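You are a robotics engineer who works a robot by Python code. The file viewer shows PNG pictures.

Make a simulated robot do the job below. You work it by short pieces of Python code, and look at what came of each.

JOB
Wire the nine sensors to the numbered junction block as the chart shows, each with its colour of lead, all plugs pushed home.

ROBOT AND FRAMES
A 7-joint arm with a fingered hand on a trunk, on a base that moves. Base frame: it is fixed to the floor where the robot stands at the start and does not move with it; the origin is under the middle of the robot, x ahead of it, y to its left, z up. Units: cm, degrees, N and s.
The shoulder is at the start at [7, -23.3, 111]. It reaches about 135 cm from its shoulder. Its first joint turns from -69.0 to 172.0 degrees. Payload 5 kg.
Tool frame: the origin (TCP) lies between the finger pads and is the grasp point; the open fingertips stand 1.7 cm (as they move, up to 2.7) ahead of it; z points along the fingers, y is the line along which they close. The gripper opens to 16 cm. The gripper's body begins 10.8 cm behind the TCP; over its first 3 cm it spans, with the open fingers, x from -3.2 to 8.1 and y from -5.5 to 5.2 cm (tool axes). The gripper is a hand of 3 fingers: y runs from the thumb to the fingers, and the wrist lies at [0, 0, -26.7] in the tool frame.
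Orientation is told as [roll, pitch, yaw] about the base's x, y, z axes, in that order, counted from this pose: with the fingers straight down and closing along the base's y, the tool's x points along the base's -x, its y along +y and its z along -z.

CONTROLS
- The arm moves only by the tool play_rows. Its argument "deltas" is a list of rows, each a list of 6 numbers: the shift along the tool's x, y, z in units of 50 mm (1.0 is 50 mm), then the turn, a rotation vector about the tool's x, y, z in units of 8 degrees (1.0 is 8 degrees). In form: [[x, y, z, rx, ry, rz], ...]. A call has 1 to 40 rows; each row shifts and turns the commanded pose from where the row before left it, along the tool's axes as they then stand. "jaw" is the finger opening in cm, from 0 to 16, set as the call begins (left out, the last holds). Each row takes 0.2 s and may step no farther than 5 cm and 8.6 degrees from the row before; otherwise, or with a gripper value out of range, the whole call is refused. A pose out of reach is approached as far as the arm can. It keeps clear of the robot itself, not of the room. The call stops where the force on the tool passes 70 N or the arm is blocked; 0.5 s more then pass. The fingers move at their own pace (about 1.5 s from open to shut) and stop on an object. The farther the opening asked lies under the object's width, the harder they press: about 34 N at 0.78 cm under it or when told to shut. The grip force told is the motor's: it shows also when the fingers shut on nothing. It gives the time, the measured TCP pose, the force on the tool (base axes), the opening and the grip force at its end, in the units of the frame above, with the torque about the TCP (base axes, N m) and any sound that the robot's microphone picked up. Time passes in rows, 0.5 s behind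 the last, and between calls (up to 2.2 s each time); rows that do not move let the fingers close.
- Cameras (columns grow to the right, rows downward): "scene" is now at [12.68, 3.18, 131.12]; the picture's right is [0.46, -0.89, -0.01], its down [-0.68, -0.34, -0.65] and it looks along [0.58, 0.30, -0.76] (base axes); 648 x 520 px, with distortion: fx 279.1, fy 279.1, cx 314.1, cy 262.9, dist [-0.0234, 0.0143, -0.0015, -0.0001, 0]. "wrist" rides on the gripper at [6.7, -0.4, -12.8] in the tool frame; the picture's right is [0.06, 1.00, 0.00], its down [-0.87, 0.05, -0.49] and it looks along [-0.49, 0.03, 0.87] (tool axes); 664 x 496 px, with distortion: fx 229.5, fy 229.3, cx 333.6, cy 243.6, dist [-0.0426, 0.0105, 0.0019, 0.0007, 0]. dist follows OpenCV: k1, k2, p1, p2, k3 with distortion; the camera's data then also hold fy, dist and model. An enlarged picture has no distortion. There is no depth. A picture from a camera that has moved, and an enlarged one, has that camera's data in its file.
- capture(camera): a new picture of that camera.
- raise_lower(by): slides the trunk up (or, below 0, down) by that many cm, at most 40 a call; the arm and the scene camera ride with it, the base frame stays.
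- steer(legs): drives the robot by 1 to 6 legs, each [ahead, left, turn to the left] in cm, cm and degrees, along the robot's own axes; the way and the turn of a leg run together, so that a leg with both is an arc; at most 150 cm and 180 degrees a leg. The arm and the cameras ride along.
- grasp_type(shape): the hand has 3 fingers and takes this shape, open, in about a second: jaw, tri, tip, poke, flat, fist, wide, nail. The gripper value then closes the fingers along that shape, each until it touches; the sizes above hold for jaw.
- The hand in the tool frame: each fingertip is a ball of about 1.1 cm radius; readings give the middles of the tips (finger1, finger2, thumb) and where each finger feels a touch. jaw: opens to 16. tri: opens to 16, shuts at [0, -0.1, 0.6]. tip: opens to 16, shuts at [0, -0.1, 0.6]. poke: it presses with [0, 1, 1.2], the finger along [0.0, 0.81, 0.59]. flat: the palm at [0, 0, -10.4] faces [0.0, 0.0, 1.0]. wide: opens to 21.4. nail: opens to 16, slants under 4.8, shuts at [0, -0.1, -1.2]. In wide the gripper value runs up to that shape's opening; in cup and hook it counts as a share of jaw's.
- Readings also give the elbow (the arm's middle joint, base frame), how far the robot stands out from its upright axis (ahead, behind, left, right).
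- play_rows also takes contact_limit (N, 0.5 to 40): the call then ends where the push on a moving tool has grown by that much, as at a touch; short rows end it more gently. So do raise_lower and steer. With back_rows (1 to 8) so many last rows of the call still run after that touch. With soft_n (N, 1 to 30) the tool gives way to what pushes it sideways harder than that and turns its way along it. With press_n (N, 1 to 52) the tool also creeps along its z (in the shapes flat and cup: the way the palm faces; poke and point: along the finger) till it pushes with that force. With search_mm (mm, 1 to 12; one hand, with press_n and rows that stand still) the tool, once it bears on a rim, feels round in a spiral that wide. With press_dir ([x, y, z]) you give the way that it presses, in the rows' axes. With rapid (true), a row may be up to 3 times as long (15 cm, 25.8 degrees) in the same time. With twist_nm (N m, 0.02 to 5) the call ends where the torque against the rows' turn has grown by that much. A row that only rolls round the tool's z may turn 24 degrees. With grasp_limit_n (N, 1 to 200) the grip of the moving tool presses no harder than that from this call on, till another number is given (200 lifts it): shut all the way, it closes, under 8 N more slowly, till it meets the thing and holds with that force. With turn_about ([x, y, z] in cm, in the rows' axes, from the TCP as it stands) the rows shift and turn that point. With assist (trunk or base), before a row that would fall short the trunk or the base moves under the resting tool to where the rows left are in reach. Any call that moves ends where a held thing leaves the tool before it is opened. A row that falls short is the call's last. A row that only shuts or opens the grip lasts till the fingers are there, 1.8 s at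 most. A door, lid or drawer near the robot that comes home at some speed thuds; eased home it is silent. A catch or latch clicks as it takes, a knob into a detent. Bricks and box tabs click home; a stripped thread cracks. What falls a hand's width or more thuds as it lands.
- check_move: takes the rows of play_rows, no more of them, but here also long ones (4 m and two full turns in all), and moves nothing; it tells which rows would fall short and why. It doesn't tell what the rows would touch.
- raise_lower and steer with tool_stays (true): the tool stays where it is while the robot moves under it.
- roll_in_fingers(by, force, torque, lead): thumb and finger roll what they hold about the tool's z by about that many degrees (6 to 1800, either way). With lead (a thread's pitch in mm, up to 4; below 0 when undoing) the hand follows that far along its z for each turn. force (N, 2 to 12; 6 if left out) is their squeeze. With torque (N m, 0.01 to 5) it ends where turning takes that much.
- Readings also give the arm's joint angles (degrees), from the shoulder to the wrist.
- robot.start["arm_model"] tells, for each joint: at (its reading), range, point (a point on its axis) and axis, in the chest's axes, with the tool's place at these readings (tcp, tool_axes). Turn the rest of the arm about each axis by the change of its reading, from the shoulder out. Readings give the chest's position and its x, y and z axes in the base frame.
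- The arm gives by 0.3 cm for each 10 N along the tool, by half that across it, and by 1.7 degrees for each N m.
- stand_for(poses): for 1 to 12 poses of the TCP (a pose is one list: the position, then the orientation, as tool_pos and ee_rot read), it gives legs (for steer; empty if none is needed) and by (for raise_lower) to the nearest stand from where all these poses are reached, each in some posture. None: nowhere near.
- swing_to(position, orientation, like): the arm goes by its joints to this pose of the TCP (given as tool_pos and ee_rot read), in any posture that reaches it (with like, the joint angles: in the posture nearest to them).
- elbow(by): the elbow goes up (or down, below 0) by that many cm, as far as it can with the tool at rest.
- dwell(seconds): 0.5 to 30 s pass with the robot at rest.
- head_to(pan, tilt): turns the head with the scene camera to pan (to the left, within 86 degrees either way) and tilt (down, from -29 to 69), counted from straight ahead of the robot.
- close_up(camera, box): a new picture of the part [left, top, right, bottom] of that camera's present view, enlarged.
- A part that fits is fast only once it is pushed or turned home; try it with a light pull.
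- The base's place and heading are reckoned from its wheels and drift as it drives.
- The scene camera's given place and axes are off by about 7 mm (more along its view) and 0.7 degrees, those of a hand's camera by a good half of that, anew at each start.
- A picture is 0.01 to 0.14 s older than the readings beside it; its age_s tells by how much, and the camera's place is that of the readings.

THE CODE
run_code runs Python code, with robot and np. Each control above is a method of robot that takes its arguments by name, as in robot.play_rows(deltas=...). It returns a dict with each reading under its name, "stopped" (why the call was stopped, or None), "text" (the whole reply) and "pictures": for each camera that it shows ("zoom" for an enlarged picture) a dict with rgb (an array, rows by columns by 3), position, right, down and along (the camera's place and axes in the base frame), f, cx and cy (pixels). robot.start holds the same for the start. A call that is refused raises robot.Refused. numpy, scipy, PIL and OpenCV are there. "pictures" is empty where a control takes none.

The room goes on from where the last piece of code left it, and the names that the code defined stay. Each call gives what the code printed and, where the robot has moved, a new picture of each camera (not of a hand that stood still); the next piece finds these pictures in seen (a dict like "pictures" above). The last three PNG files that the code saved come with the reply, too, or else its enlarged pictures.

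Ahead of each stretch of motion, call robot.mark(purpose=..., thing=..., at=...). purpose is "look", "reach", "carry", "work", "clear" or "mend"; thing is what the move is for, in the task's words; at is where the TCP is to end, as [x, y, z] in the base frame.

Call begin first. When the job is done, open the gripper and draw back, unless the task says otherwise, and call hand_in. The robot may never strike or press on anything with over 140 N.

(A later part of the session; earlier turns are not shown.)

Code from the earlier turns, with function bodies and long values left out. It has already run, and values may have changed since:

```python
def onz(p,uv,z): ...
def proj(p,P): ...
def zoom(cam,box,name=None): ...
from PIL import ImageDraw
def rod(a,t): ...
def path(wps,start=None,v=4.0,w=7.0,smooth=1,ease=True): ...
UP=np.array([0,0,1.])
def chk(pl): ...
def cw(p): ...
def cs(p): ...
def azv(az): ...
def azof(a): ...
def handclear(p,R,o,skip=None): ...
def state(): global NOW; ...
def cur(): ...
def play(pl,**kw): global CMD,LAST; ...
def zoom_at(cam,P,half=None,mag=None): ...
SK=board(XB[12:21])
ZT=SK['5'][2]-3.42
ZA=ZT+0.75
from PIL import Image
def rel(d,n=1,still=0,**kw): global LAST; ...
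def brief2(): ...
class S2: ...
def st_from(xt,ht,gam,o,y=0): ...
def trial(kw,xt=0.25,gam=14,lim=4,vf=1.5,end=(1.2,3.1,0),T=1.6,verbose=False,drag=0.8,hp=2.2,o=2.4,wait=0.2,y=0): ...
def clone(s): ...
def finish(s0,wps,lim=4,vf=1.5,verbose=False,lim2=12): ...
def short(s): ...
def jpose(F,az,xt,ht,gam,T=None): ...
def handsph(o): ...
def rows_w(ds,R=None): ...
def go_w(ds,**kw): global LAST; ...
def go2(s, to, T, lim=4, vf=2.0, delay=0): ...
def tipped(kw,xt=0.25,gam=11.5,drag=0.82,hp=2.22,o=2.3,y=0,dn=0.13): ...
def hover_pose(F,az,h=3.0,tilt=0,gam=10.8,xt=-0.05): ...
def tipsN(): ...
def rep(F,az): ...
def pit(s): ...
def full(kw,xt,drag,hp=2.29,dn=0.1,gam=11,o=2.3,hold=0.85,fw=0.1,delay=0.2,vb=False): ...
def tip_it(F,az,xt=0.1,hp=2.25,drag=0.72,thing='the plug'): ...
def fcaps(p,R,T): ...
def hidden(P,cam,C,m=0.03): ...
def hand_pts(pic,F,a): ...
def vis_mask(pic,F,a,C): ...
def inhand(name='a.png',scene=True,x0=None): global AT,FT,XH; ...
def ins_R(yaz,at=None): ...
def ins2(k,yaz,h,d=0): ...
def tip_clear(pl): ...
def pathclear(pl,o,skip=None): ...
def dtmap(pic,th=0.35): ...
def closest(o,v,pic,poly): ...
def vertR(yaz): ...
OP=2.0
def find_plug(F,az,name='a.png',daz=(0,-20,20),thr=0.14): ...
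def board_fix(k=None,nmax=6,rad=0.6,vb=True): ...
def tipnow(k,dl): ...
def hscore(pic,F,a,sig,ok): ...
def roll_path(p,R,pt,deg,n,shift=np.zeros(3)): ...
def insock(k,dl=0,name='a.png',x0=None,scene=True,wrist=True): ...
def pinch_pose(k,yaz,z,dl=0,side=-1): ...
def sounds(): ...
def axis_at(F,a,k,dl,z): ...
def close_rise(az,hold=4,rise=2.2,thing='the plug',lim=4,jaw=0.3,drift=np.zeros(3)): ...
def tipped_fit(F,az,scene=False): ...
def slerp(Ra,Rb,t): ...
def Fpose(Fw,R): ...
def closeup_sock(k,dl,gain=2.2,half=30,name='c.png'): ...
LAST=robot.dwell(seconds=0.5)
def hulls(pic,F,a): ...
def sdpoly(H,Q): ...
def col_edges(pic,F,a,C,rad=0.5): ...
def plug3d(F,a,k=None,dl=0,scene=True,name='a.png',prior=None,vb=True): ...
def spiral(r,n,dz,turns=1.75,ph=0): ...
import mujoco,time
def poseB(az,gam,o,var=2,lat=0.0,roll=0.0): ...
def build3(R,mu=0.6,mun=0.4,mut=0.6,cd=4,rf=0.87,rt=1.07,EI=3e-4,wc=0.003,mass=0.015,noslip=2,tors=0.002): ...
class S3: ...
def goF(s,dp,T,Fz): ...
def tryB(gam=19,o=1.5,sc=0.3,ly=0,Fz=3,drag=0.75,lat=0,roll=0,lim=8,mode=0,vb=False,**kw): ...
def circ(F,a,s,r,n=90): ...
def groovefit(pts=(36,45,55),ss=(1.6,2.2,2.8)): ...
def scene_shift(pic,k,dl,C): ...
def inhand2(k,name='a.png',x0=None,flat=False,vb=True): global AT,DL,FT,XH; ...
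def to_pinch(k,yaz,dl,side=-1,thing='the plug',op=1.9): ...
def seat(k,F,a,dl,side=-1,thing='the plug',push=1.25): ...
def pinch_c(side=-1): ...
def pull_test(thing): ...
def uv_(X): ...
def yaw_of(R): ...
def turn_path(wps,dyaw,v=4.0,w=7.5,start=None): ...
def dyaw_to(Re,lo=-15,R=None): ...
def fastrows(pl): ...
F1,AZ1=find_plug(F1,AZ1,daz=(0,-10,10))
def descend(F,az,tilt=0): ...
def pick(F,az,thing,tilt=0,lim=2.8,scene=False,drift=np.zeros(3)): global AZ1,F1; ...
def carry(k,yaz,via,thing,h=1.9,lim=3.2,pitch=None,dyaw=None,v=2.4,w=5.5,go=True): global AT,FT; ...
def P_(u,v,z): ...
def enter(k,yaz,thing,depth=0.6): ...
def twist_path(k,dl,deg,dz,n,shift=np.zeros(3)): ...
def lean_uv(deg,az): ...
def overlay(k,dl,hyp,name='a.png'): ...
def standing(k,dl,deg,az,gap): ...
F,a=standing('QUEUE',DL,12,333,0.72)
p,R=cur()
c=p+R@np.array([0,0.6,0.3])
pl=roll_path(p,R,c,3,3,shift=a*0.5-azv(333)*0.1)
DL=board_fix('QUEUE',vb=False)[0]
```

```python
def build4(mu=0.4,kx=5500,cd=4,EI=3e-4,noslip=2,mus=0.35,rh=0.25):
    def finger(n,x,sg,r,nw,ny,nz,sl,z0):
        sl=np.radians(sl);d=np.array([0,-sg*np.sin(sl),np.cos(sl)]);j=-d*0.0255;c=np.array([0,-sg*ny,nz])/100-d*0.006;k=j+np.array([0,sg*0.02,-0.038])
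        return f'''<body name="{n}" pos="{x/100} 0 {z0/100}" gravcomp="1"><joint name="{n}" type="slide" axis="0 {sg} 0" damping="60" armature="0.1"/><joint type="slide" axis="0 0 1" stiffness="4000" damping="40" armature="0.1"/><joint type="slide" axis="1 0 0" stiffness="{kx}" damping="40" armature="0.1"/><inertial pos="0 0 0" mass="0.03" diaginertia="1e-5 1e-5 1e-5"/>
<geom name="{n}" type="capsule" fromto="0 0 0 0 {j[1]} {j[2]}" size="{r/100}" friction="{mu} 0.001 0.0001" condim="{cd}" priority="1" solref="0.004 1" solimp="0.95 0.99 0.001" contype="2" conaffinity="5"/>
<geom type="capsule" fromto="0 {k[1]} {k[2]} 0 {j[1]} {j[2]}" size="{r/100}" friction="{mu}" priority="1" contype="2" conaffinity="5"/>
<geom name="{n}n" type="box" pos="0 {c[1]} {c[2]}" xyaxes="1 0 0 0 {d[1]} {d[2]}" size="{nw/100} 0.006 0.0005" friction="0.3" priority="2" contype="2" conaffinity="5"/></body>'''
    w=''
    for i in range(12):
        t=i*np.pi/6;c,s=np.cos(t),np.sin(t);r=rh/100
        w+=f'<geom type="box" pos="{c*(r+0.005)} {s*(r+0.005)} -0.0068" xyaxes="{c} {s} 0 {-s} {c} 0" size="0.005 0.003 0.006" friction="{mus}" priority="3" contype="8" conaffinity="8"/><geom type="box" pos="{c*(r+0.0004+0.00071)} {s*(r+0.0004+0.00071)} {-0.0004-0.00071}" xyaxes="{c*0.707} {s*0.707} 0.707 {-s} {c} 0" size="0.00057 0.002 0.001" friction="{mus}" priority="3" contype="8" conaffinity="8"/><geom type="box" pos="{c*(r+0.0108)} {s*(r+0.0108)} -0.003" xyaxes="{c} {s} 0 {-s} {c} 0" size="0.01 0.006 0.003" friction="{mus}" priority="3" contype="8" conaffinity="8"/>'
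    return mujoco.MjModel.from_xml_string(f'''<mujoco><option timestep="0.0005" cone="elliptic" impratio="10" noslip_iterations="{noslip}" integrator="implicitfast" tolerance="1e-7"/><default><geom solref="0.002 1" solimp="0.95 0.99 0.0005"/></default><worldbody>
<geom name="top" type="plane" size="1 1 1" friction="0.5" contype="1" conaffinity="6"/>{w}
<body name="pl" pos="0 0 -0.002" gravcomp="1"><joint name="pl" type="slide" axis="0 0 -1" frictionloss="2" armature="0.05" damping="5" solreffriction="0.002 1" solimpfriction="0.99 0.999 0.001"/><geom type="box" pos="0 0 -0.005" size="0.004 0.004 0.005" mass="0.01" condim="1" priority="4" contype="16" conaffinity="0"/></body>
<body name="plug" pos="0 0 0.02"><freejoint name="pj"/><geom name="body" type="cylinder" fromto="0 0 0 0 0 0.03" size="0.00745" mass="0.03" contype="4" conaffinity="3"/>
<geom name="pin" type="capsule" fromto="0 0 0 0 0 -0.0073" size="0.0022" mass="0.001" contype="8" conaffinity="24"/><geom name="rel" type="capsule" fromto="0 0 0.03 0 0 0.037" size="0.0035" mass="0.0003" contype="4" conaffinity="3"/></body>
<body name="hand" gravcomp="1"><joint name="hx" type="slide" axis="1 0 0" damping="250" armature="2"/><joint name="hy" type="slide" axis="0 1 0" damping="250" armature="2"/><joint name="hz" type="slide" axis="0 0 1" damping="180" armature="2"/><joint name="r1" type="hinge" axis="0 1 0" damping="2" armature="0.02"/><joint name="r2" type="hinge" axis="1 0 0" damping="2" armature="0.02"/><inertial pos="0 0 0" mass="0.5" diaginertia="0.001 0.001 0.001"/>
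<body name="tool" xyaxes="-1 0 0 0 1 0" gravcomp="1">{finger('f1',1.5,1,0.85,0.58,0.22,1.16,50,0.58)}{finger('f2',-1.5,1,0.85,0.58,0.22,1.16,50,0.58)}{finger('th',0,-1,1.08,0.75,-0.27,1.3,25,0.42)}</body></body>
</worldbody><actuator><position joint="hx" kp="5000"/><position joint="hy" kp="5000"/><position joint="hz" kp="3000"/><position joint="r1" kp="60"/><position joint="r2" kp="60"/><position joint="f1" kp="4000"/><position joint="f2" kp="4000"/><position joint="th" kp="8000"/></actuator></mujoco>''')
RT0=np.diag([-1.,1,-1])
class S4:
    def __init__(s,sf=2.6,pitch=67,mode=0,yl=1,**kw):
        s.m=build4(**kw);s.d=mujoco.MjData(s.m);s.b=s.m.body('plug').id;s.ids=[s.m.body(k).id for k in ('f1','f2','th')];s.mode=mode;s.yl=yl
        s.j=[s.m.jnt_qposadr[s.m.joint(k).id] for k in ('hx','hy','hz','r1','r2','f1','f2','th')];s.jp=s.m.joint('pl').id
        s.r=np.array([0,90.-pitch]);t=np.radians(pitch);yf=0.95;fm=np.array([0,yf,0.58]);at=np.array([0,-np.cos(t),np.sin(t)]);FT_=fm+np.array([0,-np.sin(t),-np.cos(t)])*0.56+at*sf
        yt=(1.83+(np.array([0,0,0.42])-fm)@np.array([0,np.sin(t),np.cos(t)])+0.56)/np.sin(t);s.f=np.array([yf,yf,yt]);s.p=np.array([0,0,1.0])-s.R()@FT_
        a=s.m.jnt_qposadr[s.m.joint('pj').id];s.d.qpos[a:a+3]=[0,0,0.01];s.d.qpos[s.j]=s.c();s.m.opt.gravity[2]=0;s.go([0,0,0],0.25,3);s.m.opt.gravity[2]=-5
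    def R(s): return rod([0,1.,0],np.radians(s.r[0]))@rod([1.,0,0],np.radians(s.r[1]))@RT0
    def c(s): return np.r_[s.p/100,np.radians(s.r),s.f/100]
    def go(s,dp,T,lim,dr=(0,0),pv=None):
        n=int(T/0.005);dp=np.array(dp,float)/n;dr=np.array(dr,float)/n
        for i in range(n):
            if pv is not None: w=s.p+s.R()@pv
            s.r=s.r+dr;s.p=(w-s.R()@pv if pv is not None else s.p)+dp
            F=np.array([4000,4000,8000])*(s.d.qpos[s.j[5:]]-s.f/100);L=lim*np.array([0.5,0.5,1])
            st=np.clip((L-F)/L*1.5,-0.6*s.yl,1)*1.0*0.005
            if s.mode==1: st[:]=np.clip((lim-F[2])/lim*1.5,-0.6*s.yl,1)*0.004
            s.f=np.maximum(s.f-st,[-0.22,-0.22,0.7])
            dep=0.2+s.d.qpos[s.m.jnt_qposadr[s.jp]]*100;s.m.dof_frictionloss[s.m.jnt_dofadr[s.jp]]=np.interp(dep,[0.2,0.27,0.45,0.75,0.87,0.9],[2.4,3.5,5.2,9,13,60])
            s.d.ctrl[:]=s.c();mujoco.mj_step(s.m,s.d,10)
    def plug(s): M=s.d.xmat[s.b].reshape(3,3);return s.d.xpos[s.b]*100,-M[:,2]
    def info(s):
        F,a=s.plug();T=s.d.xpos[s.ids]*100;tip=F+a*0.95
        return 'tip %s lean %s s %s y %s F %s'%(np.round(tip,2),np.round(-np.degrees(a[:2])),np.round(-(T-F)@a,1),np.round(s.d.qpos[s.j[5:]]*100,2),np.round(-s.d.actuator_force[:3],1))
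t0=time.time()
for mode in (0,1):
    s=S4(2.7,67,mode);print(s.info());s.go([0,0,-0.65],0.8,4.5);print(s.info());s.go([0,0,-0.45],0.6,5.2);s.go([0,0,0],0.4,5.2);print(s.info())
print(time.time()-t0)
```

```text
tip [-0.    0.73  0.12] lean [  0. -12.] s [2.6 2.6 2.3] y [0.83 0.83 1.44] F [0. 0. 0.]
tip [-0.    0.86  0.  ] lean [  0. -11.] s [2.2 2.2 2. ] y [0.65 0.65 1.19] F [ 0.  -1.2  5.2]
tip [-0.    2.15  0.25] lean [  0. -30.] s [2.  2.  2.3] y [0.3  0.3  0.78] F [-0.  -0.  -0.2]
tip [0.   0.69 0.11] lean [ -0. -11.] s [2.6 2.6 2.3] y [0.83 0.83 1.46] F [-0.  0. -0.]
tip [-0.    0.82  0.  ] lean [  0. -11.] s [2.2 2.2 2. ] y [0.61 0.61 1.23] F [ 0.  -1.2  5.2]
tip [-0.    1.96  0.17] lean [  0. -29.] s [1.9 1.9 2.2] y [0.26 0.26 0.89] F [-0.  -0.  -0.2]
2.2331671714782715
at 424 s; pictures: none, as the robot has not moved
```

```python
def prep(sf=2.6,mode=0,yl=1,tq=0.006,**kw):
    s=S4(sf,72,mode,yl,**kw);s.d.xfrc_applied[s.b,3]=-tq;s.go([0,0,0.3],0.4,2.5)
    for it in range(2):
        F,a=s.plug();s.go([0,0,0],0.2,2.5,dr=(0,np.degrees(-a[1])),pv=np.array([0,0,2.]));F,a=s.plug();s.go(np.array([0,0,0.1])-(F+a*0.95),0.25,2.5)
    return s
def strat(th,lim,push,vb=False,lim0=3.5,pre=0.45,dz=0.25,T=1.2,up=0,**kw):
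    s=prep(**kw)
    if vb: print('  ',s.info(),s.r)
    s.go([0,0,-pre],0.5,lim0)
    if vb: print('  ',s.info())
    if th:
        T_=s.d.xpos[s.ids]*100;pv=s.R().T@(np.array([0,0,T_[:2,2].mean()])-s.p)+np.array([0,0,0.]);s.go([0,0,-dz+up],T,lim0,dr=(th,0),pv=pv)
        if vb: print('  ',s.info())
    for i in range(4): s.go([0,0,-push/4],0.25,lim0+(lim-lim0)*min(1,(i+1)/2))
    s.go([0,0,0],0.3,lim);return s.info()
t0=time.time()
for kw in (dict(mu=0.4),dict(mu=0.8,mode=1)):
    print(kw)
    print('base',strat(0,5,0.45,vb=True,**kw))
    print('22',strat(22,9,0.6,vb=True,**kw))
    print('40',strat(40,18,1.3,vb=True,**kw),flush=True)
print(time.time()-t0)
```

```text
{'mu': 0.4}
   tip [ 0.   -0.01  0.1 ] lean [-0.  0.] s [2.5 2.5 2.2] y [0.85 0.85 1.41] F [ 0.  -0.1 -0.1] [ 0.   12.69]
   tip [ 0.    0.05 -0.2 ] lean [-0. -0.] s [2.5 2.5 2.2] y [0.82 0.82 1.37] F [ 0.  -0.1  3.1]
base tip [ 0.   -0.   -0.34] lean [0. 7.] s [2.1 2.1 1.8] y [0.62 0.62 1.04] F [ 0.  -0.8  3.7]
   tip [ 0.   -0.01  0.1 ] lean [-0.  0.] s [2.5 2.5 2.2] y [0.85 0.85 1.41] F [ 0.  -0.1 -0.1] [ 0.   12.69]
   tip [ 0.    0.05 -0.2 ] lean [-0. -0.] s [2.5 2.5 2.2] y [0.82 0.82 1.37] F [ 0.  -0.1  3.1]
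   tip [-0.06  0.   -0.22] lean [3. 2.] s [2.7 1.9 1.9] y [0.89 0.9  1.28] F [4.6 0.  3.5]
22 tip [-0.04 -0.01 -0.58] lean [3. 3.] s [2.7 1.8 1.9] y [0.92 1.01 1.18] F [ 4.2 -1.5  7.8]
   tip [ 0.   -0.01  0.1 ] lean [-0.  0.] s [2.5 2.5 2.2] y [0.85 0.85 1.41] F [ 0.  -0.1 -0.1] [ 0.   12.69]
   tip [ 0.    0.05 -0.2 ] lean [-0. -0.] s [2.5 2.5 2.2] y [0.82 0.82 1.37] F [ 0.  -0.1  3.1]
   tip [-0.07  0.01 -0.21] lean [6. 0.] s [3.  1.6 2. ] y [0.39 1.25 1.35] F [6.  0.3 4.1]
40 tip [-0.07 -0.03 -0.76] lean [8. 4.] s [2.7 1.6 1.9] y [-0.06  1.58  1.04] F [ 6.5 -4.4 19.5]
{'mu': 0.8, 'mode': 1}
   tip [ 0.  -0.   0.1] lean [-0.  0.] s [2.6 2.6 2. ] y [0.9  0.9  1.46] F [ 0.  -0.  -0.1] [ 0.   17.32]
   tip [ 0.    0.06 -0.2 ] lean [-0. -1.] s [2.5 2.5 2. ] y [0.88 0.88 1.44] F [-0.  -0.1  3.1]
base tip [ 0.    0.03 -0.49] lean [-0. -0.] s [2.4 2.4 2. ] y [0.83 0.83 1.38] F [-0.  -1.   5.7]
   tip [ 0.  -0.   0.1] lean [-0.  0.] s [2.6 2.6 2. ] y [0.9  0.9  1.46] F [ 0.  -0.  -0.1] [ 0.   17.32]
   tip [ 0.    0.06 -0.2 ] lean [-0. -1.] s [2.5 2.5 2. ] y [0.88 0.88 1.44] F [-0.  -0.1  3.1]
   tip [-0.04  0.01 -0.26] lean [ 1. -1.] s [2.8 1.9 2. ] y [0.89 0.87 1.44] F [ 3.3 -1.5  4.7]
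22 tip [-0.03  0.02 -0.67] lean [ 1. -2.] s [2.8 1.9 2. ] y [0.88 0.89 1.44] F [ 3.2 -2.1  8.7]
   tip [ 0.  -0.   0.1] lean [-0.  0.] s [2.6 2.6 2. ] y [0.9  0.9  1.46] F [ 0.  -0.  -0.1] [ 0.   17.32]
   tip [ 0.    0.06 -0.2 ] lean [-0. -1.] s [2.5 2.5 2. ] y [0.88 0.88 1.44] F [-0.  -0.1  3.1]
   tip [-0.08 -0.01 -0.2 ] lean [ 5. -0.] s [3.1 1.7 1.9] y [0.81 1.04 1.44] F [8.4 1.  4.2]
40 tip [-0.06 -0.   -0.88] lean [ 5. -0.] s [3.  1.6 1.9] y [0.76 1.08 1.39] F [ 8.8  1.1 18.7]
15.659485578536987
at 424 s; pictures: none, as the robot has not moved
```

```python
p,R=cur();Rl=hover_pose([0,0,ZA],100,gam=11.5)[1];Pl=P_(7.5,-7,ZT+7.5)
robot.mark(purpose='mend',thing='take the yellow plug back to the table to grip it anew',at=list(map(float,Pl-UP*5)))
pl=path([(p+UP*2+azv(333)*0.6,R),(P_(5,-4,95.0),slerp(R,Rl,0.45)),(Pl+UP*1,slerp(R,Rl,0.9))],v=1.6,w=6);print(len(pl),pathclear(pl,0.2));chk(pl)
play(pl,grasp_limit_n=2);brief2()
Image.fromarray(NOW['rgb'].astype(np.uint8)).resize((1328,992),Image.BICUBIC).save('w.png');zoom('scene',[260,215,420,343],'s.png')
```

```text
13 {'table': 6.01, 'wall': 1.57, 'sens': -0.01, 'block': 5.15, 'chart': 29.09, 'plugs': 3.55}
every row is in reach
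fingertips at the last pose, as now bent (base frame): [[67.5, 40.9, 92.0], [64.6, 40.1, 92.0], [65.7, 41.8, 92.4]]
t 426.9 stop None pos [66.14 40.8  92.69] err [ 0.07 -0.02  0.2 ] ang 0.3 F [0.8, 0.9, 0.5] open 0.0 grip 2.0 q [90.0, 61.5, -117.5, 91.6, -56.5, 3.1, -135.7] elb [43.27, 6.11, 148.58]
    torque: [-0.01, -0.01, 0.0] | fingertips: [[1.49, 0.47, 0.54], [-1.5, 0.52, 0.47], [-0.03, -1.0, 0.42]] | joints allow a turn about the tool's z of: [310.0, -40.0]
t 426.9 None h [8.14 8.13 8.4 ] p [66.13 40.8  92.69] F [0.8, 0.9, 0.5] op 0.0 2.0 tips [[1.49, 0.47, 0.54], [-1.5, 0.52, 0.47], [-0.03, -1.0, 0.42]] touch None
at 427 s; pictures: scene, wrist, w.png, s.png
```

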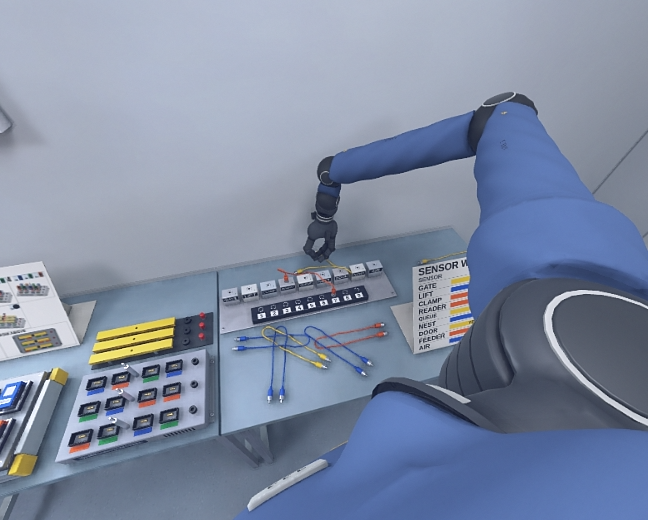

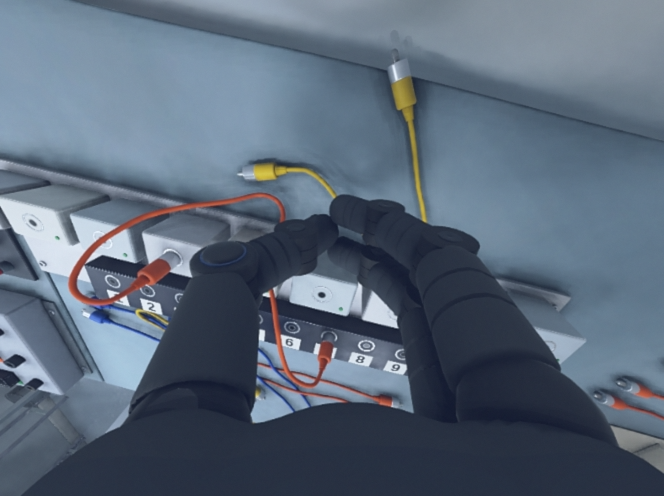

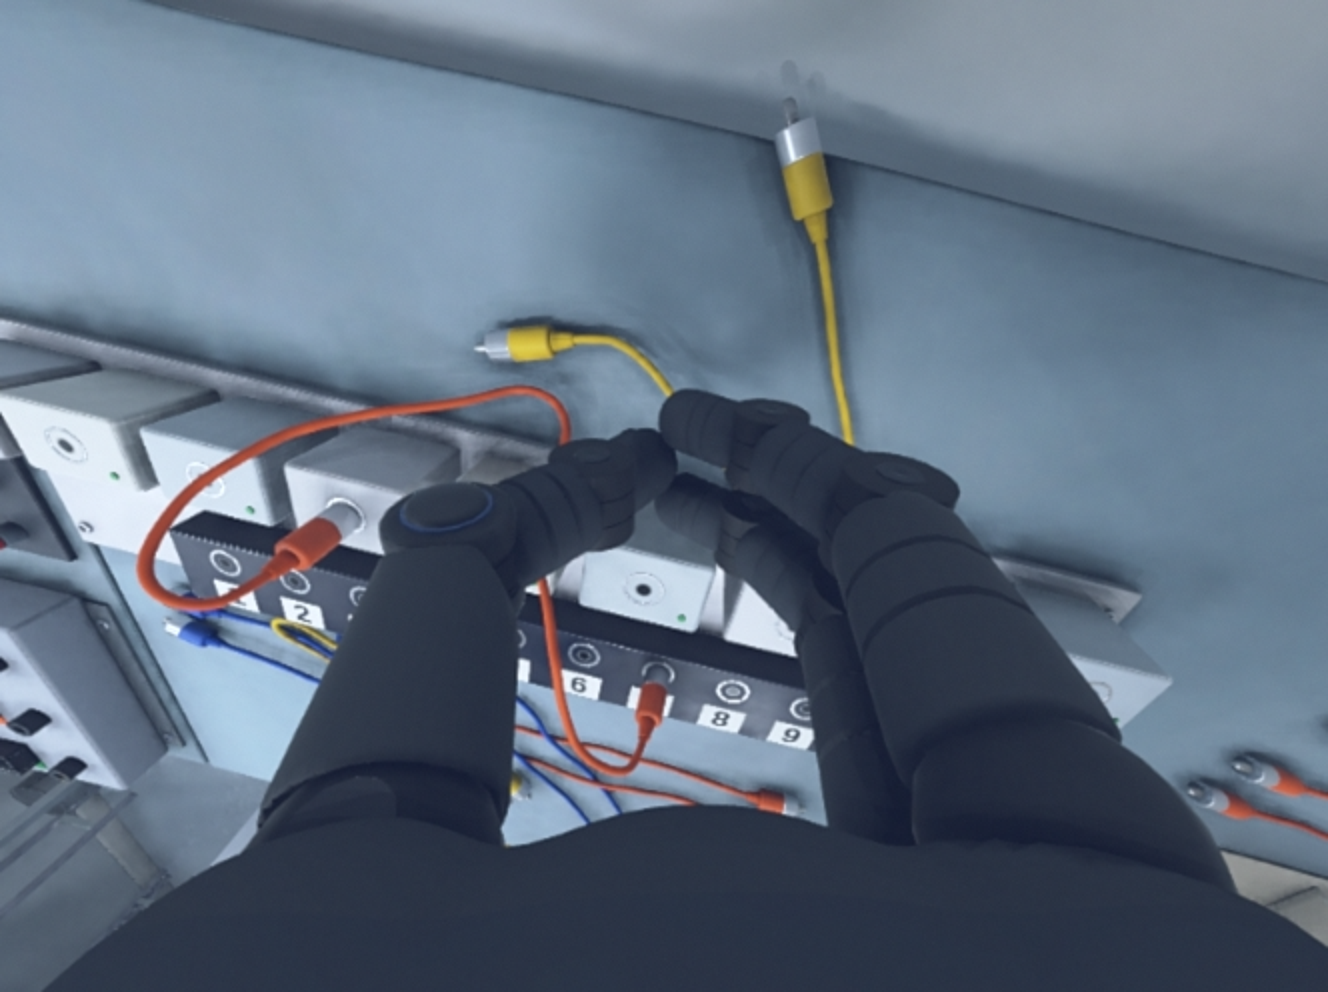

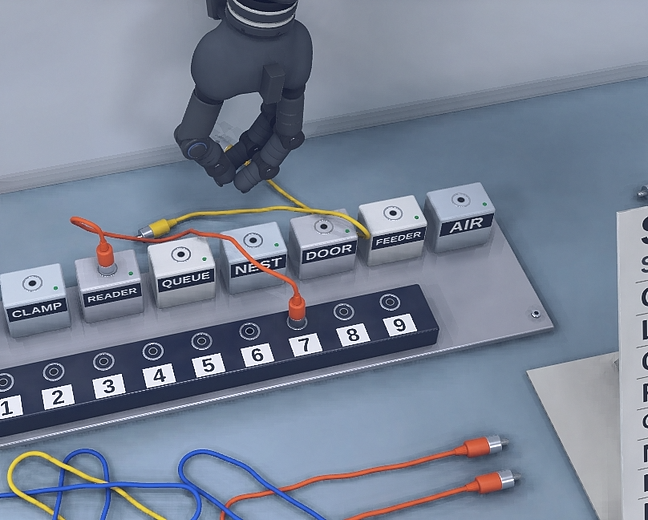

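```python
Wp=cw(NOW);A=onz(Wp,(245,173),ZA);B=onz(Wp,(276,170),ZA);FA,AA=find_plug(A,azof(A-B),daz=(0,));print(uv_(FA))
A=onz(Wp,(398,62),ZA);B=onz(Wp,(406,108),ZA);FB,AB=find_plug(A,azof(A-B),name='b.png',daz=(0,),thr=0.03);print(uv_(FB))
print('edge',[uv_(onz(Wp,px,ZT)) for px in ((250,38),(380,69),(600,125))])
print('cord A',[uv_(onz(Wp,px,ZT+0.22)) for px in ((290,170),(310,172),(325,184),(335,196))],'orange',[uv_(onz(Wp,px,ZT+0.22)) for px in ((283,210),(278,198),(262,194),(230,201))])
print(handclear(*hover_pose(FA,AA,h=2.2,gam=11.5,xt=0.8),2.0))
zoom('scene',[310,245,385,305],'s.png')
```

```text
plug [65.16 50.44 84.75] az 113.5 score 0.23 u 7.8
[7.8 2.7]
plug [77.15 40.81 84.75] az 39.7 score 0.21 u 18.5
[18.5 -8.4]
edge [array([18.2,  3.2]), array([18.1, -7.2]), array([ 18.2, -25. ])]
cord A [array([ 8.9, -1.3]), array([ 9.1, -3.2]), array([ 8.4, -4.8]), array([ 7.4, -6. ])] orange [array([ 4.7, -1.1]), array([ 5.9, -0.5]), array([5.9, 1.2]), array([4.3, 4.6])]
{'table': 0.19, 'wall': 0.43, 'sens': 3.8, 'block': 12.71, 'chart': 34.04, 'plugs': 4.64}
at 427 s; pictures: a.png, b.png, s.png
```

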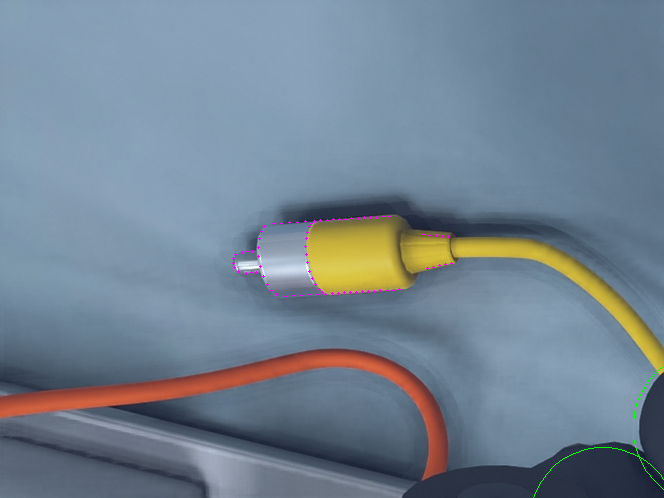

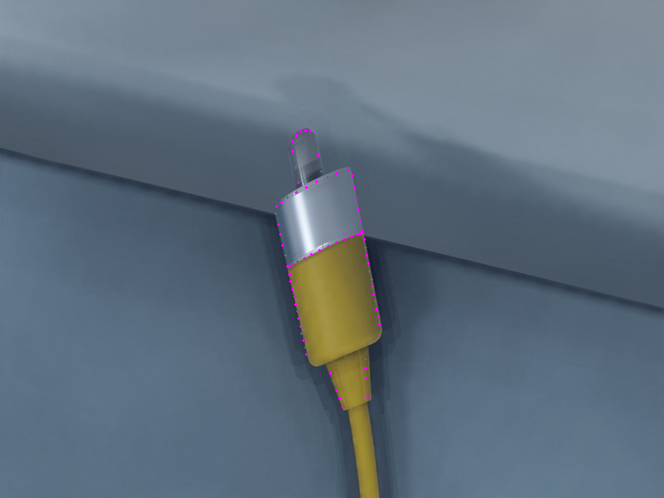

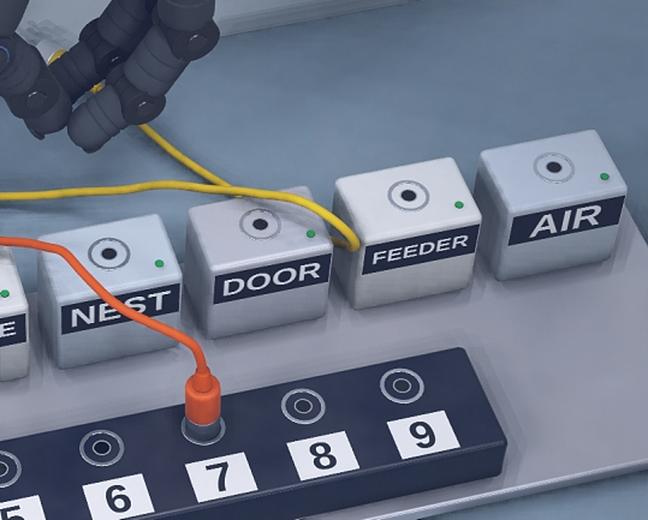

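```python
ph,Rh=hover_pose(FA,AA,h=3.1,gam=11.5,xt=0.1);robot.mark(purpose='mend',thing='the yellow plug for QUEUE',at=list(map(float,ph-UP*0.8)))
def descend(F,az,tilt=0,via=[]):
    ph,Rh=hover_pose(F,az,h=3.1,tilt=tilt,gam=11.5,xt=0.1);pl=path([(q,Rh) for q in via]+[(ph,Rh)],v=2.2,w=6);pc=pathclear(pl,2.0);print(pc)
    if min(pc['sens'],pc['chart'],pc['block'],pc.get('plugs',1),pc['wall']+2)<0.1: raise RuntimeError('no room')
    play(pl,jaw=OP,grasp_limit_n=200)
    F,az=find_plug(F,az,daz=(0,),thr=0.13);rep(F,az)
    d=(yaw_of(cur()[1])-az-180+180)%360-180;print('yaw off %.1f'%d)
    return F,az,d
def pick(F,az,thing,tilt=0,lim=2.8,scene=False,drift=np.zeros(3),via=[]):
    global F1,AZ1
    F,az,d=descend(F,az,tilt,via);F1,AZ1=F,az
    if abs(d)>3.5: play(path([hover_pose(F,az,h=3.1,tilt=tilt,gam=11.5,xt=0.1)],v=1,w=4))
    ok=tip_it(F,az,thing=thing);Ft,at,x0,x1=tipped_fit(F,az);pt=np.degrees(np.arcsin(-at[2]))
    if not ok or pt<21 or abs(x1)>0.35: print('NOT closing');return False
    close_rise(az,thing=thing,lim=lim,drift=drift)
    if LAST['stopped'] is None: inhand(name='b.png',scene=scene,x0=None);return True
    return False
print(pick(FA,AA,'the yellow plug for QUEUE',via=[ph+UP*3]))
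```

```text
{'table': 1.09, 'wall': 0.24, 'sens': 3.46, 'block': 12.53, 'chart': 29.1, 'plugs': 5.06}
t 428.7 stop None pos [66.01 48.48 87.16] err [-0.02  0.02 -0.04] ang 0.4 F [0.0, 1.2, -0.8] open 2.11 grip 0.1 q [85.2, 53.4, -117.6, 84.7, -52.0, 7.8, -141.3] elb [46.3, 13.28, 145.38]
    torque: [-0.02, -0.01, -0.01] | fingertips: [[1.52, 2.14, 0.65], [-1.49, 2.11, 0.57], [-0.01, -2.18, 0.52]] | joints allow a turn about the tool's z of: [330.0, -40.0]
plug [65.23 50.53 84.75] az 113.9 score 0.24 u 7.9
  ahead [-4.16 -4.14  0.06] side [-1.36  1.64  0.11] h [2.19 2.2  3.07]
yaw off -0.5
t 430.4 None h [1.01 1.09 1.87] p [65.66 49.3  86.04] F [-0.6, -1.0, 3.4] op 1.99 0.1 tips [[1.52, 2.14, 0.65], [-1.49, 2.11, 0.57], [-0.04, -2.39, 0.61]] touch [[1.3, 1.76, 1.44], [-0.95, 1.69, 1.31], [0.02, -1.35, 1.0]]
  ahead [-3.27 -3.25  0.95] side [-1.38  1.62  0.09] h [1.07 1.06 1.94]
plug F [65.11 50.61 84.72] a [-0.38  0.9  -0.19] pitch 10.8 az 113.1 score 0.26 | tool F [ 0.02 -1.17  1.55] a [ 0.01 -0.93  0.36] | s [ 3.4   3.42 -0.8 ] rad [1.57 1.51 1.32]
tool x of face 0.02, of rear -0.00
NOT closing
False
at 431 s; pictures: scene, wrist, a.png
```

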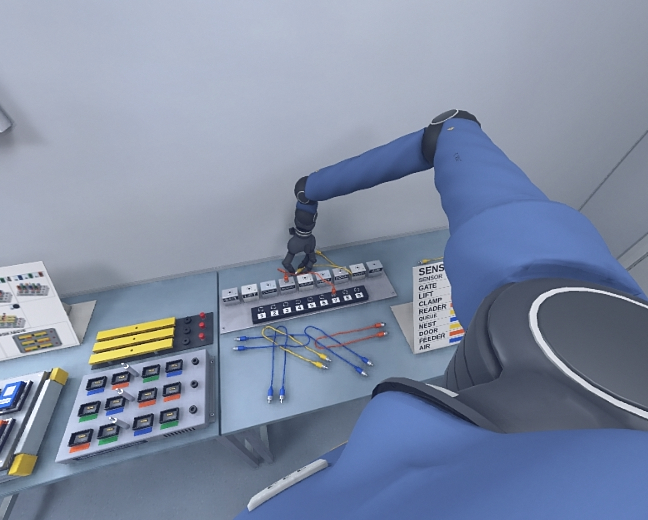

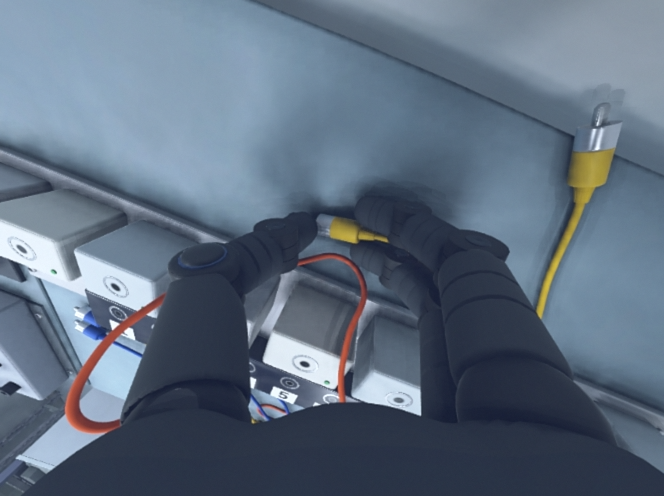

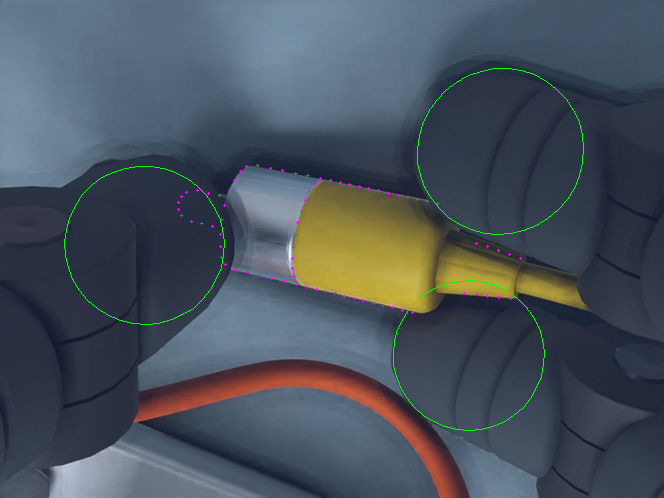

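```python
def tip_it(F,az,xt=-0.03,end=1.05,thing='the plug'):
    a=azv(az);l=np.cross(UP,a);T=tipsN();th=T[2]
    side=-(0.75*(th-F)@l+0.25*(T[:2].mean(0)-F)@l);c=a*(xt-(th-F)@a)+l*side;dz=2.75-(th[2]-ZT);n=np.linalg.norm(c)
    robot.mark(purpose='work',thing='tip '+thing+' up by its collar',at=list(map(float,cur()[0]+c+UP*(dz-0.45)+a*end)))
    go_w(([c] if n>0.3 else [])+[(c if n<=0.3 else 0*c)+UP*dz]+[-UP*0.11]*6,contact_limit=2);T=tipsN();th=T[2];t=LAST.get('touch')
    print('  touch: ahead %.2f h %.2f'%((th-F)@a,th[2]-ZT),LAST['stopped'],LAST['ft_force'],t)
    if not (t and t[2] is not None): return False
    dr=np.clip(end-(th-F)@a,0.85,1.2);go_w([a*dr*0.15-UP*0.05,a*dr*0.3-UP*0.03,a*dr*0.3-UP*0.04,a*dr*0.25-UP*0.04]);brief2();rep(F,az)
    t=LAST.get('touch');return bool(t and t[2] is not None and 1.1<t[2][2]<1.7)
a=azv(AZ1);robot.mark(purpose='mend',thing='the yellow plug for QUEUE',at=list(map(float,cur()[0]-a*0.9+UP*0.5)))
go_w([UP*0.6+a*0.1,UP*0.55-a*0.4,-a*0.6,0*a]);F1,AZ1=find_plug(F1,AZ1,daz=(0,));rep(F1,AZ1)
def tip_close(F,az,thing,lim=2.8,drift=np.zeros(3)):
    ok=tip_it(F,az,thing=thing);Ft,at,x0,x1=tipped_fit(F,az);pt=np.degrees(np.arcsin(-at[2]))
    if not ok or pt<21 or abs(x1)>0.35: print('NOT closing');return False
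    close_rise(az,thing=thing,lim=lim,drift=drift)
    if LAST['stopped'] is None: inhand(name='b.png',scene=False);return True
    return False
def pick(F,az,thing,tilt=0,lim=2.8,drift=np.zeros(3),via=[]):
    global F1,AZ1
    F,az,d=descend(F,az,tilt,via);F1,AZ1=F,az
    if abs(d)>3.5: play(path([hover_pose(F,az,h=3.1,tilt=tilt,gam=11.5,xt=0)],v=1,w=4))
    return tip_close(F,az,thing,lim,drift)
print(tip_close(F1,AZ1,'the yellow plug for QUEUE',lim=3.2))
```

```text
plug [65.36 50.36 84.75] az 109.5 score 0.24 u 8.0
  ahead [-3.88 -4.08  0.22] side [-1.68  1.31  0.1 ] h [2.36 2.37 3.25]
  touch: ahead -0.05 h 2.65 stopped in row 5: the force on the tool changed by as much as was asked; the commanded pose now lies on the row's line, as far along as the tool got [-0.6, 0.7, 0.3] [None, None, [0.02, -2.03, 1.63]]
t 434.2 None h [1.68 1.69 2.46] p [65.82 49.16 86.6 ] F [-0.1, 0.0, -0.1] op 1.95 0.2 tips [[1.49, 2.01, 0.57], [-1.55, 2.1, 0.55], [0.03, -2.26, 0.56]] touch None
  ahead [-3.14 -3.34  0.96] side [-1.66  1.34  0.13] h [1.63 1.64 2.51]
plug F [65.35 50.48 84.74] a [-0.31  0.95  0.02] pitch -1.3 az 107.9 score 0.22 | tool F [ 0.1  -1.04  2.08] a [ 0.1  -0.98  0.16] | s [ 3.1   3.48 -0.95] rad [1.97 1.67 1.7 ]
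tool x of face 0.10, of rear -0.16
NOT closing
False
at 434 s; pictures: scene, wrist, a.png
```

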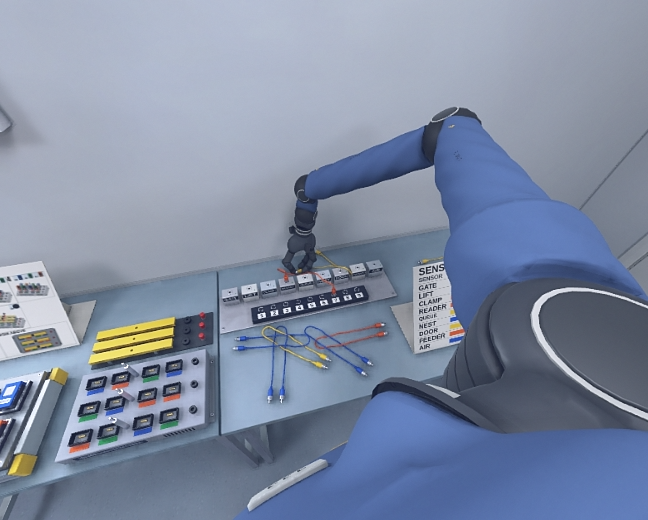

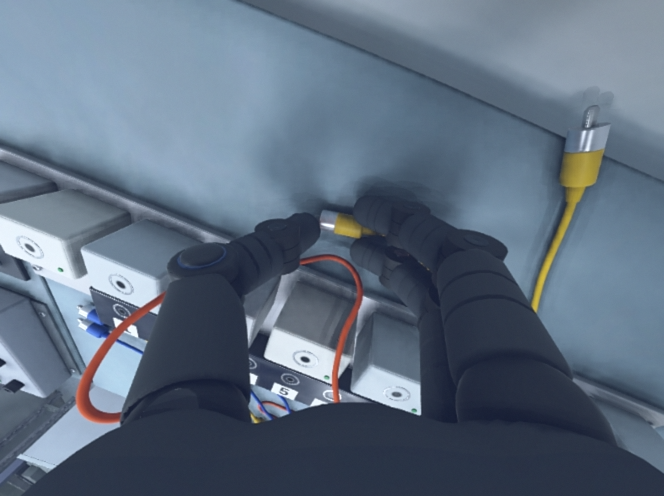

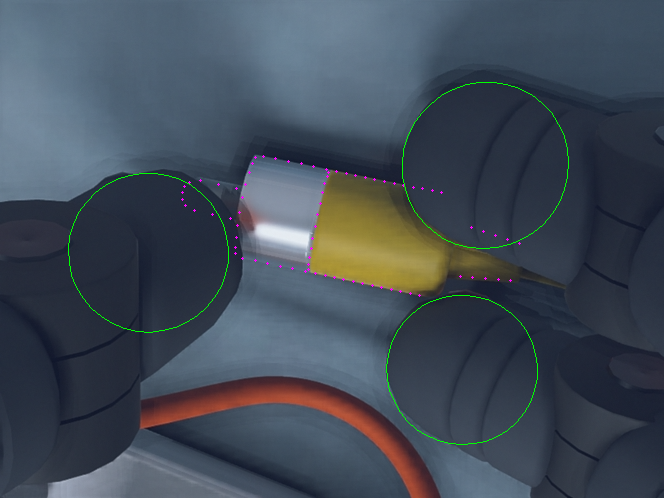

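```python
def tip_it(F,az,xt=-0.03,end=1.0,thing='the plug'):
    a=azv(az);l=np.cross(UP,a);T=tipsN();th=T[2]
    side=-(0.75*(th-F)@l+0.25*(T[:2].mean(0)-F)@l);c=a*(xt-(th-F)@a)+l*side;dz=2.8-(th[2]-ZT);n=np.linalg.norm(c)
    robot.mark(purpose='work',thing='tip '+thing+' up by its collar',at=list(map(float,cur()[0]+c+UP*(dz-0.5)+a*end)))
    go_w(([c] if n>0.3 else [])+[(c if n<=0.3 else 0*c)+UP*dz]+[-UP*0.11]*6,contact_limit=2);T=tipsN();th=T[2];t=LAST.get('touch')
    print('  touch: ahead %.2f h %.2f'%((th-F)@a,th[2]-ZT),bool(LAST['stopped']),LAST['ft_force'],t)
    if not LAST['stopped']: return False
    dr=np.clip(end-(th-F)@a,0.85,1.15);go_w([-UP*0.3,a*dr*0.1-UP*0.04,a*dr*0.3-UP*0.04,a*dr*0.35-UP*0.06,a*dr*0.25-UP*0.06]);brief2();rep(F,az)
    t=LAST.get('touch');return bool(t and t[2] is not None and 1.1<t[2][2]<1.7)
F1,AZ1=np.array([65.35,50.48,ZA]),108.2;p,R=cur();ph,Rh=hover_pose(F1,AZ1,h=3.1,gam=11.5,xt=0)
play(path([(p+UP*0.7,R),(ph,Rh)],v=0.8,w=4));F1,AZ1=find_plug(F1,AZ1,daz=(0,));rep(F1,AZ1)
print(tip_close(F1,AZ1,'the yellow plug for QUEUE',lim=3.2))
```

```text
t 435.6 stop None pos [66.14 48.56 87.07] err [ 0.08  0.22 -0.13] ang 0.2 F [0.0, 0.2, -1.0] open 2.04 grip 0.0 q [84.9, 53.7, -117.1, 85.3, -51.8, 6.3, -136.1] elb [46.24, 13.01, 145.65]
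    torque: [-0.02, -0.02, -0.04] | fingertips: [[1.49, 2.01, 0.57], [-1.55, 2.1, 0.55], [0.03, -2.26, 0.56]] | joints allow a turn about the tool's z of: [320.0, -40.0]
plug [65.54 50.56 84.75] az 107.8 score 0.24 u 8.2
  ahead [-4.04 -4.06  0.17] side [-1.47  1.53  0.06] h [2.11 2.12 2.96]
  touch: ahead -0.08 h 2.59 True [0.1, 0.9, 0.8] [None, None, [0.03, -1.93, 1.65]]
t 438.6 None h [1.23 1.24 1.98] p [65.93 49.09 86.14] F [0.2, 0.3, 2.8] op 1.99 0.2 tips [[1.49, 2.01, 0.57], [-1.55, 2.1, 0.55], [-0.08, -2.54, 0.6]] touch [[1.31, 1.7, 1.39], [-1.26, 1.81, 1.41], [-0.02, -1.53, 1.01]]
  ahead [-3.47 -3.5   0.73] side [-1.45  1.55  0.1 ] h [1.19 1.19 2.02]
plug F [65.46 50.32 84.7 ] a [-0.35  0.87 -0.35] pitch 20.5 az 111.7 score 0.24 | tool F [-0.05 -1.05  1.64] a [-0.05 -0.86  0.51] | s [ 3.26  3.19 -0.76] rad [1.51 1.79 1.65]
tool x of face -0.05, of rear 0.09
NOT closing
False
at 439 s; pictures: scene, wrist, a.png
```

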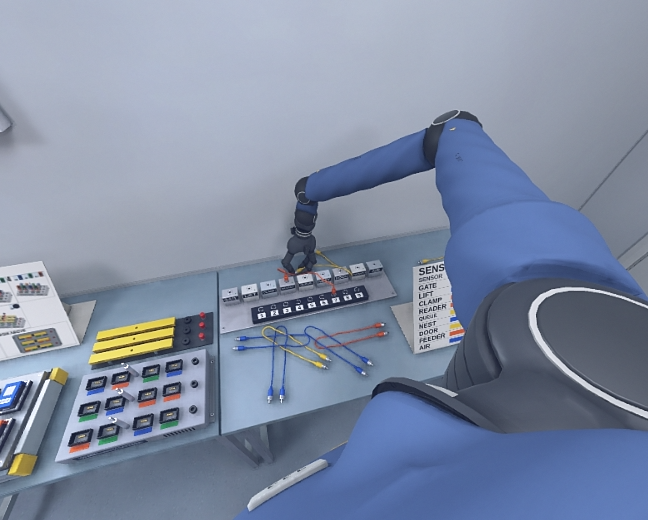

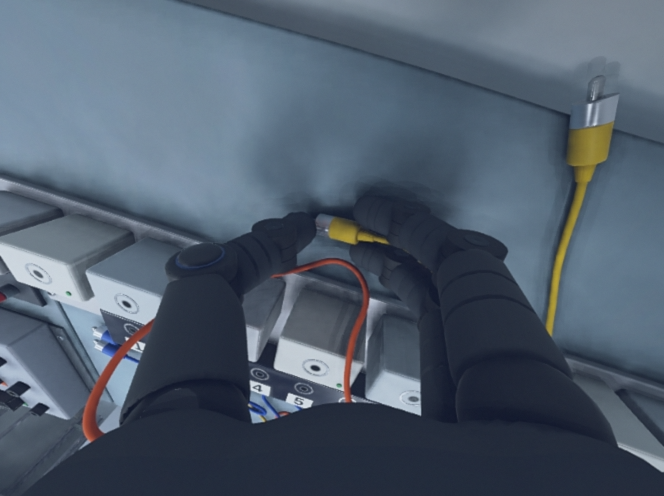

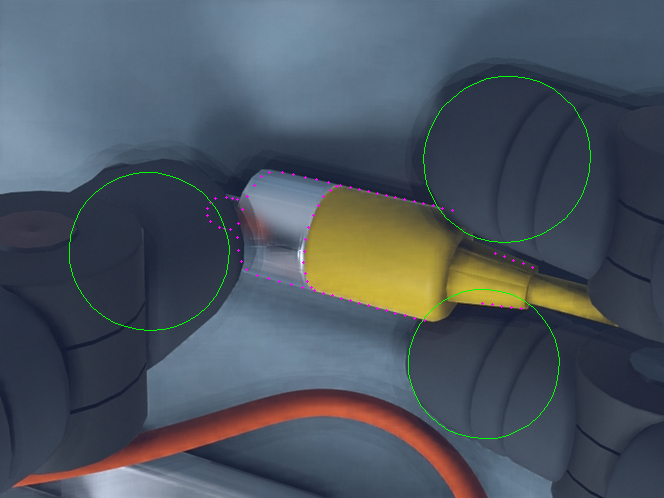

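```python
def tip_it(F,az,xt=-0.05,end=1.0,thing='the plug',press=0.3):
    a=azv(az);l=np.cross(UP,a);T=tipsN();th=T[2]
    side=-(0.75*(th-F)@l+0.25*(T[:2].mean(0)-F)@l);c=a*(xt-(th-F)@a)+l*side;dz=2.8-(th[2]-ZT);n=np.linalg.norm(c)
    robot.mark(purpose='work',thing='tip '+thing+' up by its collar',at=list(map(float,cur()[0]+c+UP*(dz-0.5)+a*end)))
    go_w(([c] if n>0.3 else [])+[(c if n<=0.3 else 0*c)+UP*dz]+[-UP*0.11]*6,contact_limit=2);T=tipsN();th=T[2];t=LAST.get('touch')
    print('  touch: ahead %.2f h %.2f'%((th-F)@a,th[2]-ZT),bool(LAST['stopped']),LAST['ft_force'],t)
    if not LAST['stopped']: return False
    dr=np.clip(end-(th-F)@a,0.85,1.15);go_w([-UP*press,a*dr*0.1-UP*0.04,a*dr*0.3-UP*0.02,a*dr*0.35-UP*0.04,a*dr*0.25-UP*0.05]);brief2();rep(F,az)
    t=LAST.get('touch');return bool(t and t[2] is not None and 1.1<t[2][2]<1.7)
F1,AZ1=np.array([65.5,50.32,ZA]),110;p,R=cur();ph,Rh=hover_pose(F1,AZ1,h=3.1,gam=2,xt=0)
robot.mark(purpose='mend',thing='the yellow plug for QUEUE',at=list(map(float,ph)))
play(path([(p+UP*1.0,R),(ph,Rh)],v=0.8,w=4));F1,AZ1=find_plug(F1,AZ1,daz=(0,));rep(F1,AZ1)
ok=tip_it(F1,AZ1,thing='the yellow plug',press=0.42);Ft,at,x0,x1=tipped_fit(F1,AZ1)
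```

```text
t 440.1 stop None pos [66.26 48.45 87.57] err [0.  0.2 0. ] ang 0.4 F [-0.8, -0.4, 0.2] open 2.0 grip 0.1 q [86.8, 50.0, -118.8, 85.8, -57.8, 0.4, -133.7] elb [47.26, 16.4, 146.68]
    torque: [0.02, -0.01, 0.01] | fingertips: [[1.49, 2.01, 0.57], [-1.42, 1.94, 0.57], [0.06, -2.32, 0.53]] | joints allow a turn about the tool's z of: [320.0, -50.0]
plug [65.51 50.32 84.75] az 107.7 score 0.24 u 8.1
  ahead [-4.04 -4.16  0.19] side [-1.72  1.28 -0.05] h [2.94 2.94 3.12]
  touch: ahead 0.04 h 2.58 True [-0.2, 0.1, 1.5] [None, None, [-0.05, -2.18, 1.65]]
t 443.2 None h [1.84 1.83 1.94] p [65.81 49.16 86.43] F [-0.1, 0.9, 2.2] op 2.01 0.0 tips [[1.49, 2.01, 0.57], [-1.42, 1.94, 0.57], [0.0, -2.43, 0.54]] touch [None, None, [-0.03, -1.71, 1.32]]
  ahead [-3.23 -3.34  1.01] side [-1.52  1.48  0.14] h [1.8  1.8  1.98]
plug F [65.46 50.3  84.74] a [-0.31  0.95 -0.09] pitch 5.0 az 107.9 score 0.24 | tool F [ 0.05 -1.17  1.72] a [ 0.03 -0.99  0.1 ] | s [ 3.23  3.26 -1.13] rad [1.75 1.58 1.3 ]
tool x of face 0.05, of rear -0.05
at 443 s; pictures: scene, wrist, a.png
```

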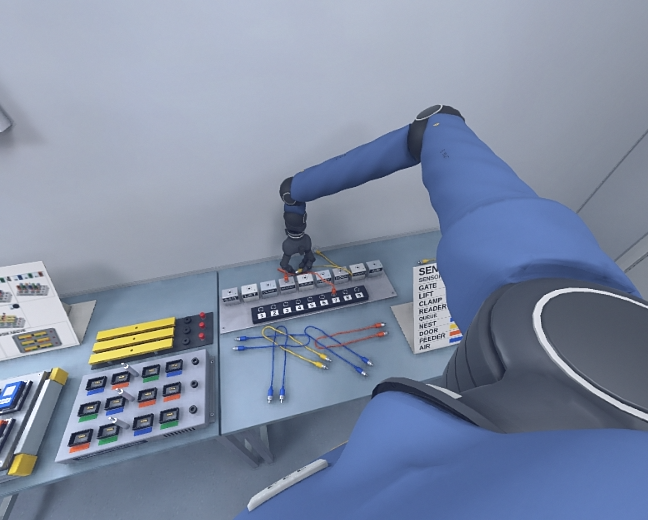

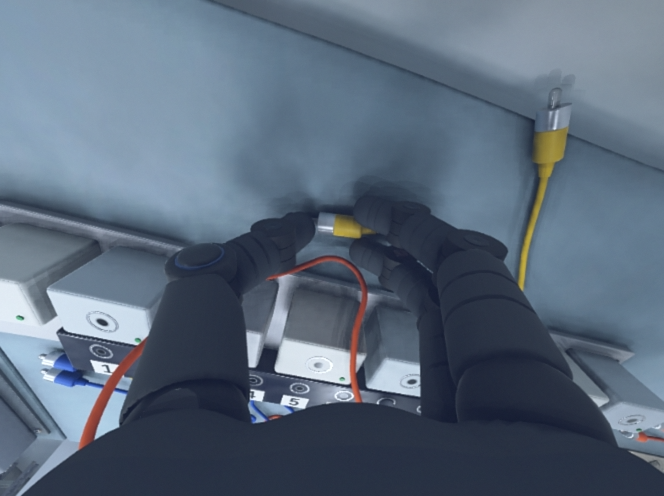

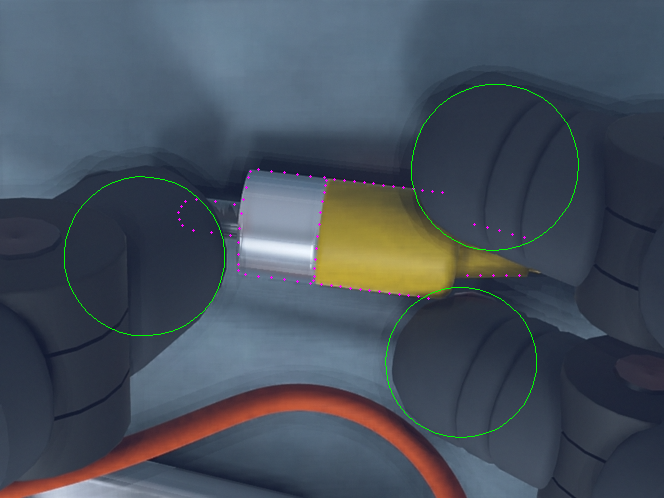

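```python
import inspect, time
g=globals()
print([k for k,v in g.items() if inspect.isfunction(v)])
from PIL import Image
r=robot.capture(camera='scene'); Image.fromarray(r['pictures']['scene']['rgb']).resize((1296,1040),Image.LANCZOS).save('/tmp/s.png')
r=robot.capture(camera='wrist'); Image.fromarray(r['pictures']['wrist']['rgb']).resize((1328,992),Image.LANCZOS).save('/tmp/w.png')
print(r['text'])
```

```text
['save', 'Kd', 'Rc', 'ray', 'onz', 'proj', 'tri', 'zoom', 'ortho', 'gridim', 'rod', 'fk', 'rpy2R', 'R2rpy', 'jac', 'ik', 'toolR', 'Rz', 'best_ik', 'fkb', 'ikb', 'margins', 'brief', 'cur', 'ang', 'path', 'rows_of', 'chest', 'segd', 'armclear', 'sim', 'chk', 'play', 'totool', 'onx', 'sample', 'ringscore', 'findring', 'corr', 'board', 'epoch', 'bundle', 'cw', 'cs', 'draw', 'tipsW', 'addct', 'ctmean', 'toolpose', 'plug_edges', 'edge_score', 'fitplug', 'drawfit', 'azv', 'azof', 'handsph', 'boxd', 'handclear', 'grasp_pose', 'state', 'ins_pose', 'leg_to', 'head_at', 'zoom_at', 'see_sockets', 'swivel', 'simq', 'up', 'bsegd', 'stand_now', 'bsim', 'report', 'reloc', 'rot_about', 'touchW', 'look_plug', 'now_clear', 'colness', 'plug_pts', 'intool', 'c5', 'sim2d', 'build', 's1pose', '_run', 'handR', 'trial', 'c1', 'press_pose', 'peek', 'fit_both', 'pitched', 'c2', 'topview', 'ontable', 'fit_hand', 'show_fit', 'on_toolx', 'fork_pose', 'rel', 'brief2', 'build2', 'st_from', 'tipped', 'clone', 'finish', 'short', 'jpose', 'rep', 'rows_w', 'go_w', 'hover_pose', 'tip_it', 'go2', 'tipsN', 'pit', 'full', 'close_rise', 'fcaps', 'hidden', 'hand_pts', 'vis_mask', 'hscore', 'inhand', 'ins_R', 'ins2', 'tip_clear', 'pathclear', 'dtmap', 'closest', 'vertR', 'find_plug', 'board_fix', 'tipnow', 'roll_path', 'insock', 'pinch_pose', 'sounds', 'axis_at', 'tipped_fit', 'slerp', 'Fpose', 'closeup_sock',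 'hulls', 'sdpoly', 'col_edges', 'plug3d', 'spiral', 'poseB', 'build3', 'tryB', 'goF', 'circ', 'groovefit', 'scene_shift', 'inhand2', 'to_pinch', 'seat', 'pinch_c', 'pull_test', 'uv_', 'yaw_of', 'turn_path', 'dyaw_to', 'fastrows', 'descend', 'pick', 'carry', 'P_', 'enter', 'twist_path', 'lean_uv', 'overlay', 'standing', 'build4', 'prep', 'strat', 'tip_close']
taken
at 443 s; pictures: s.png, w.png
```

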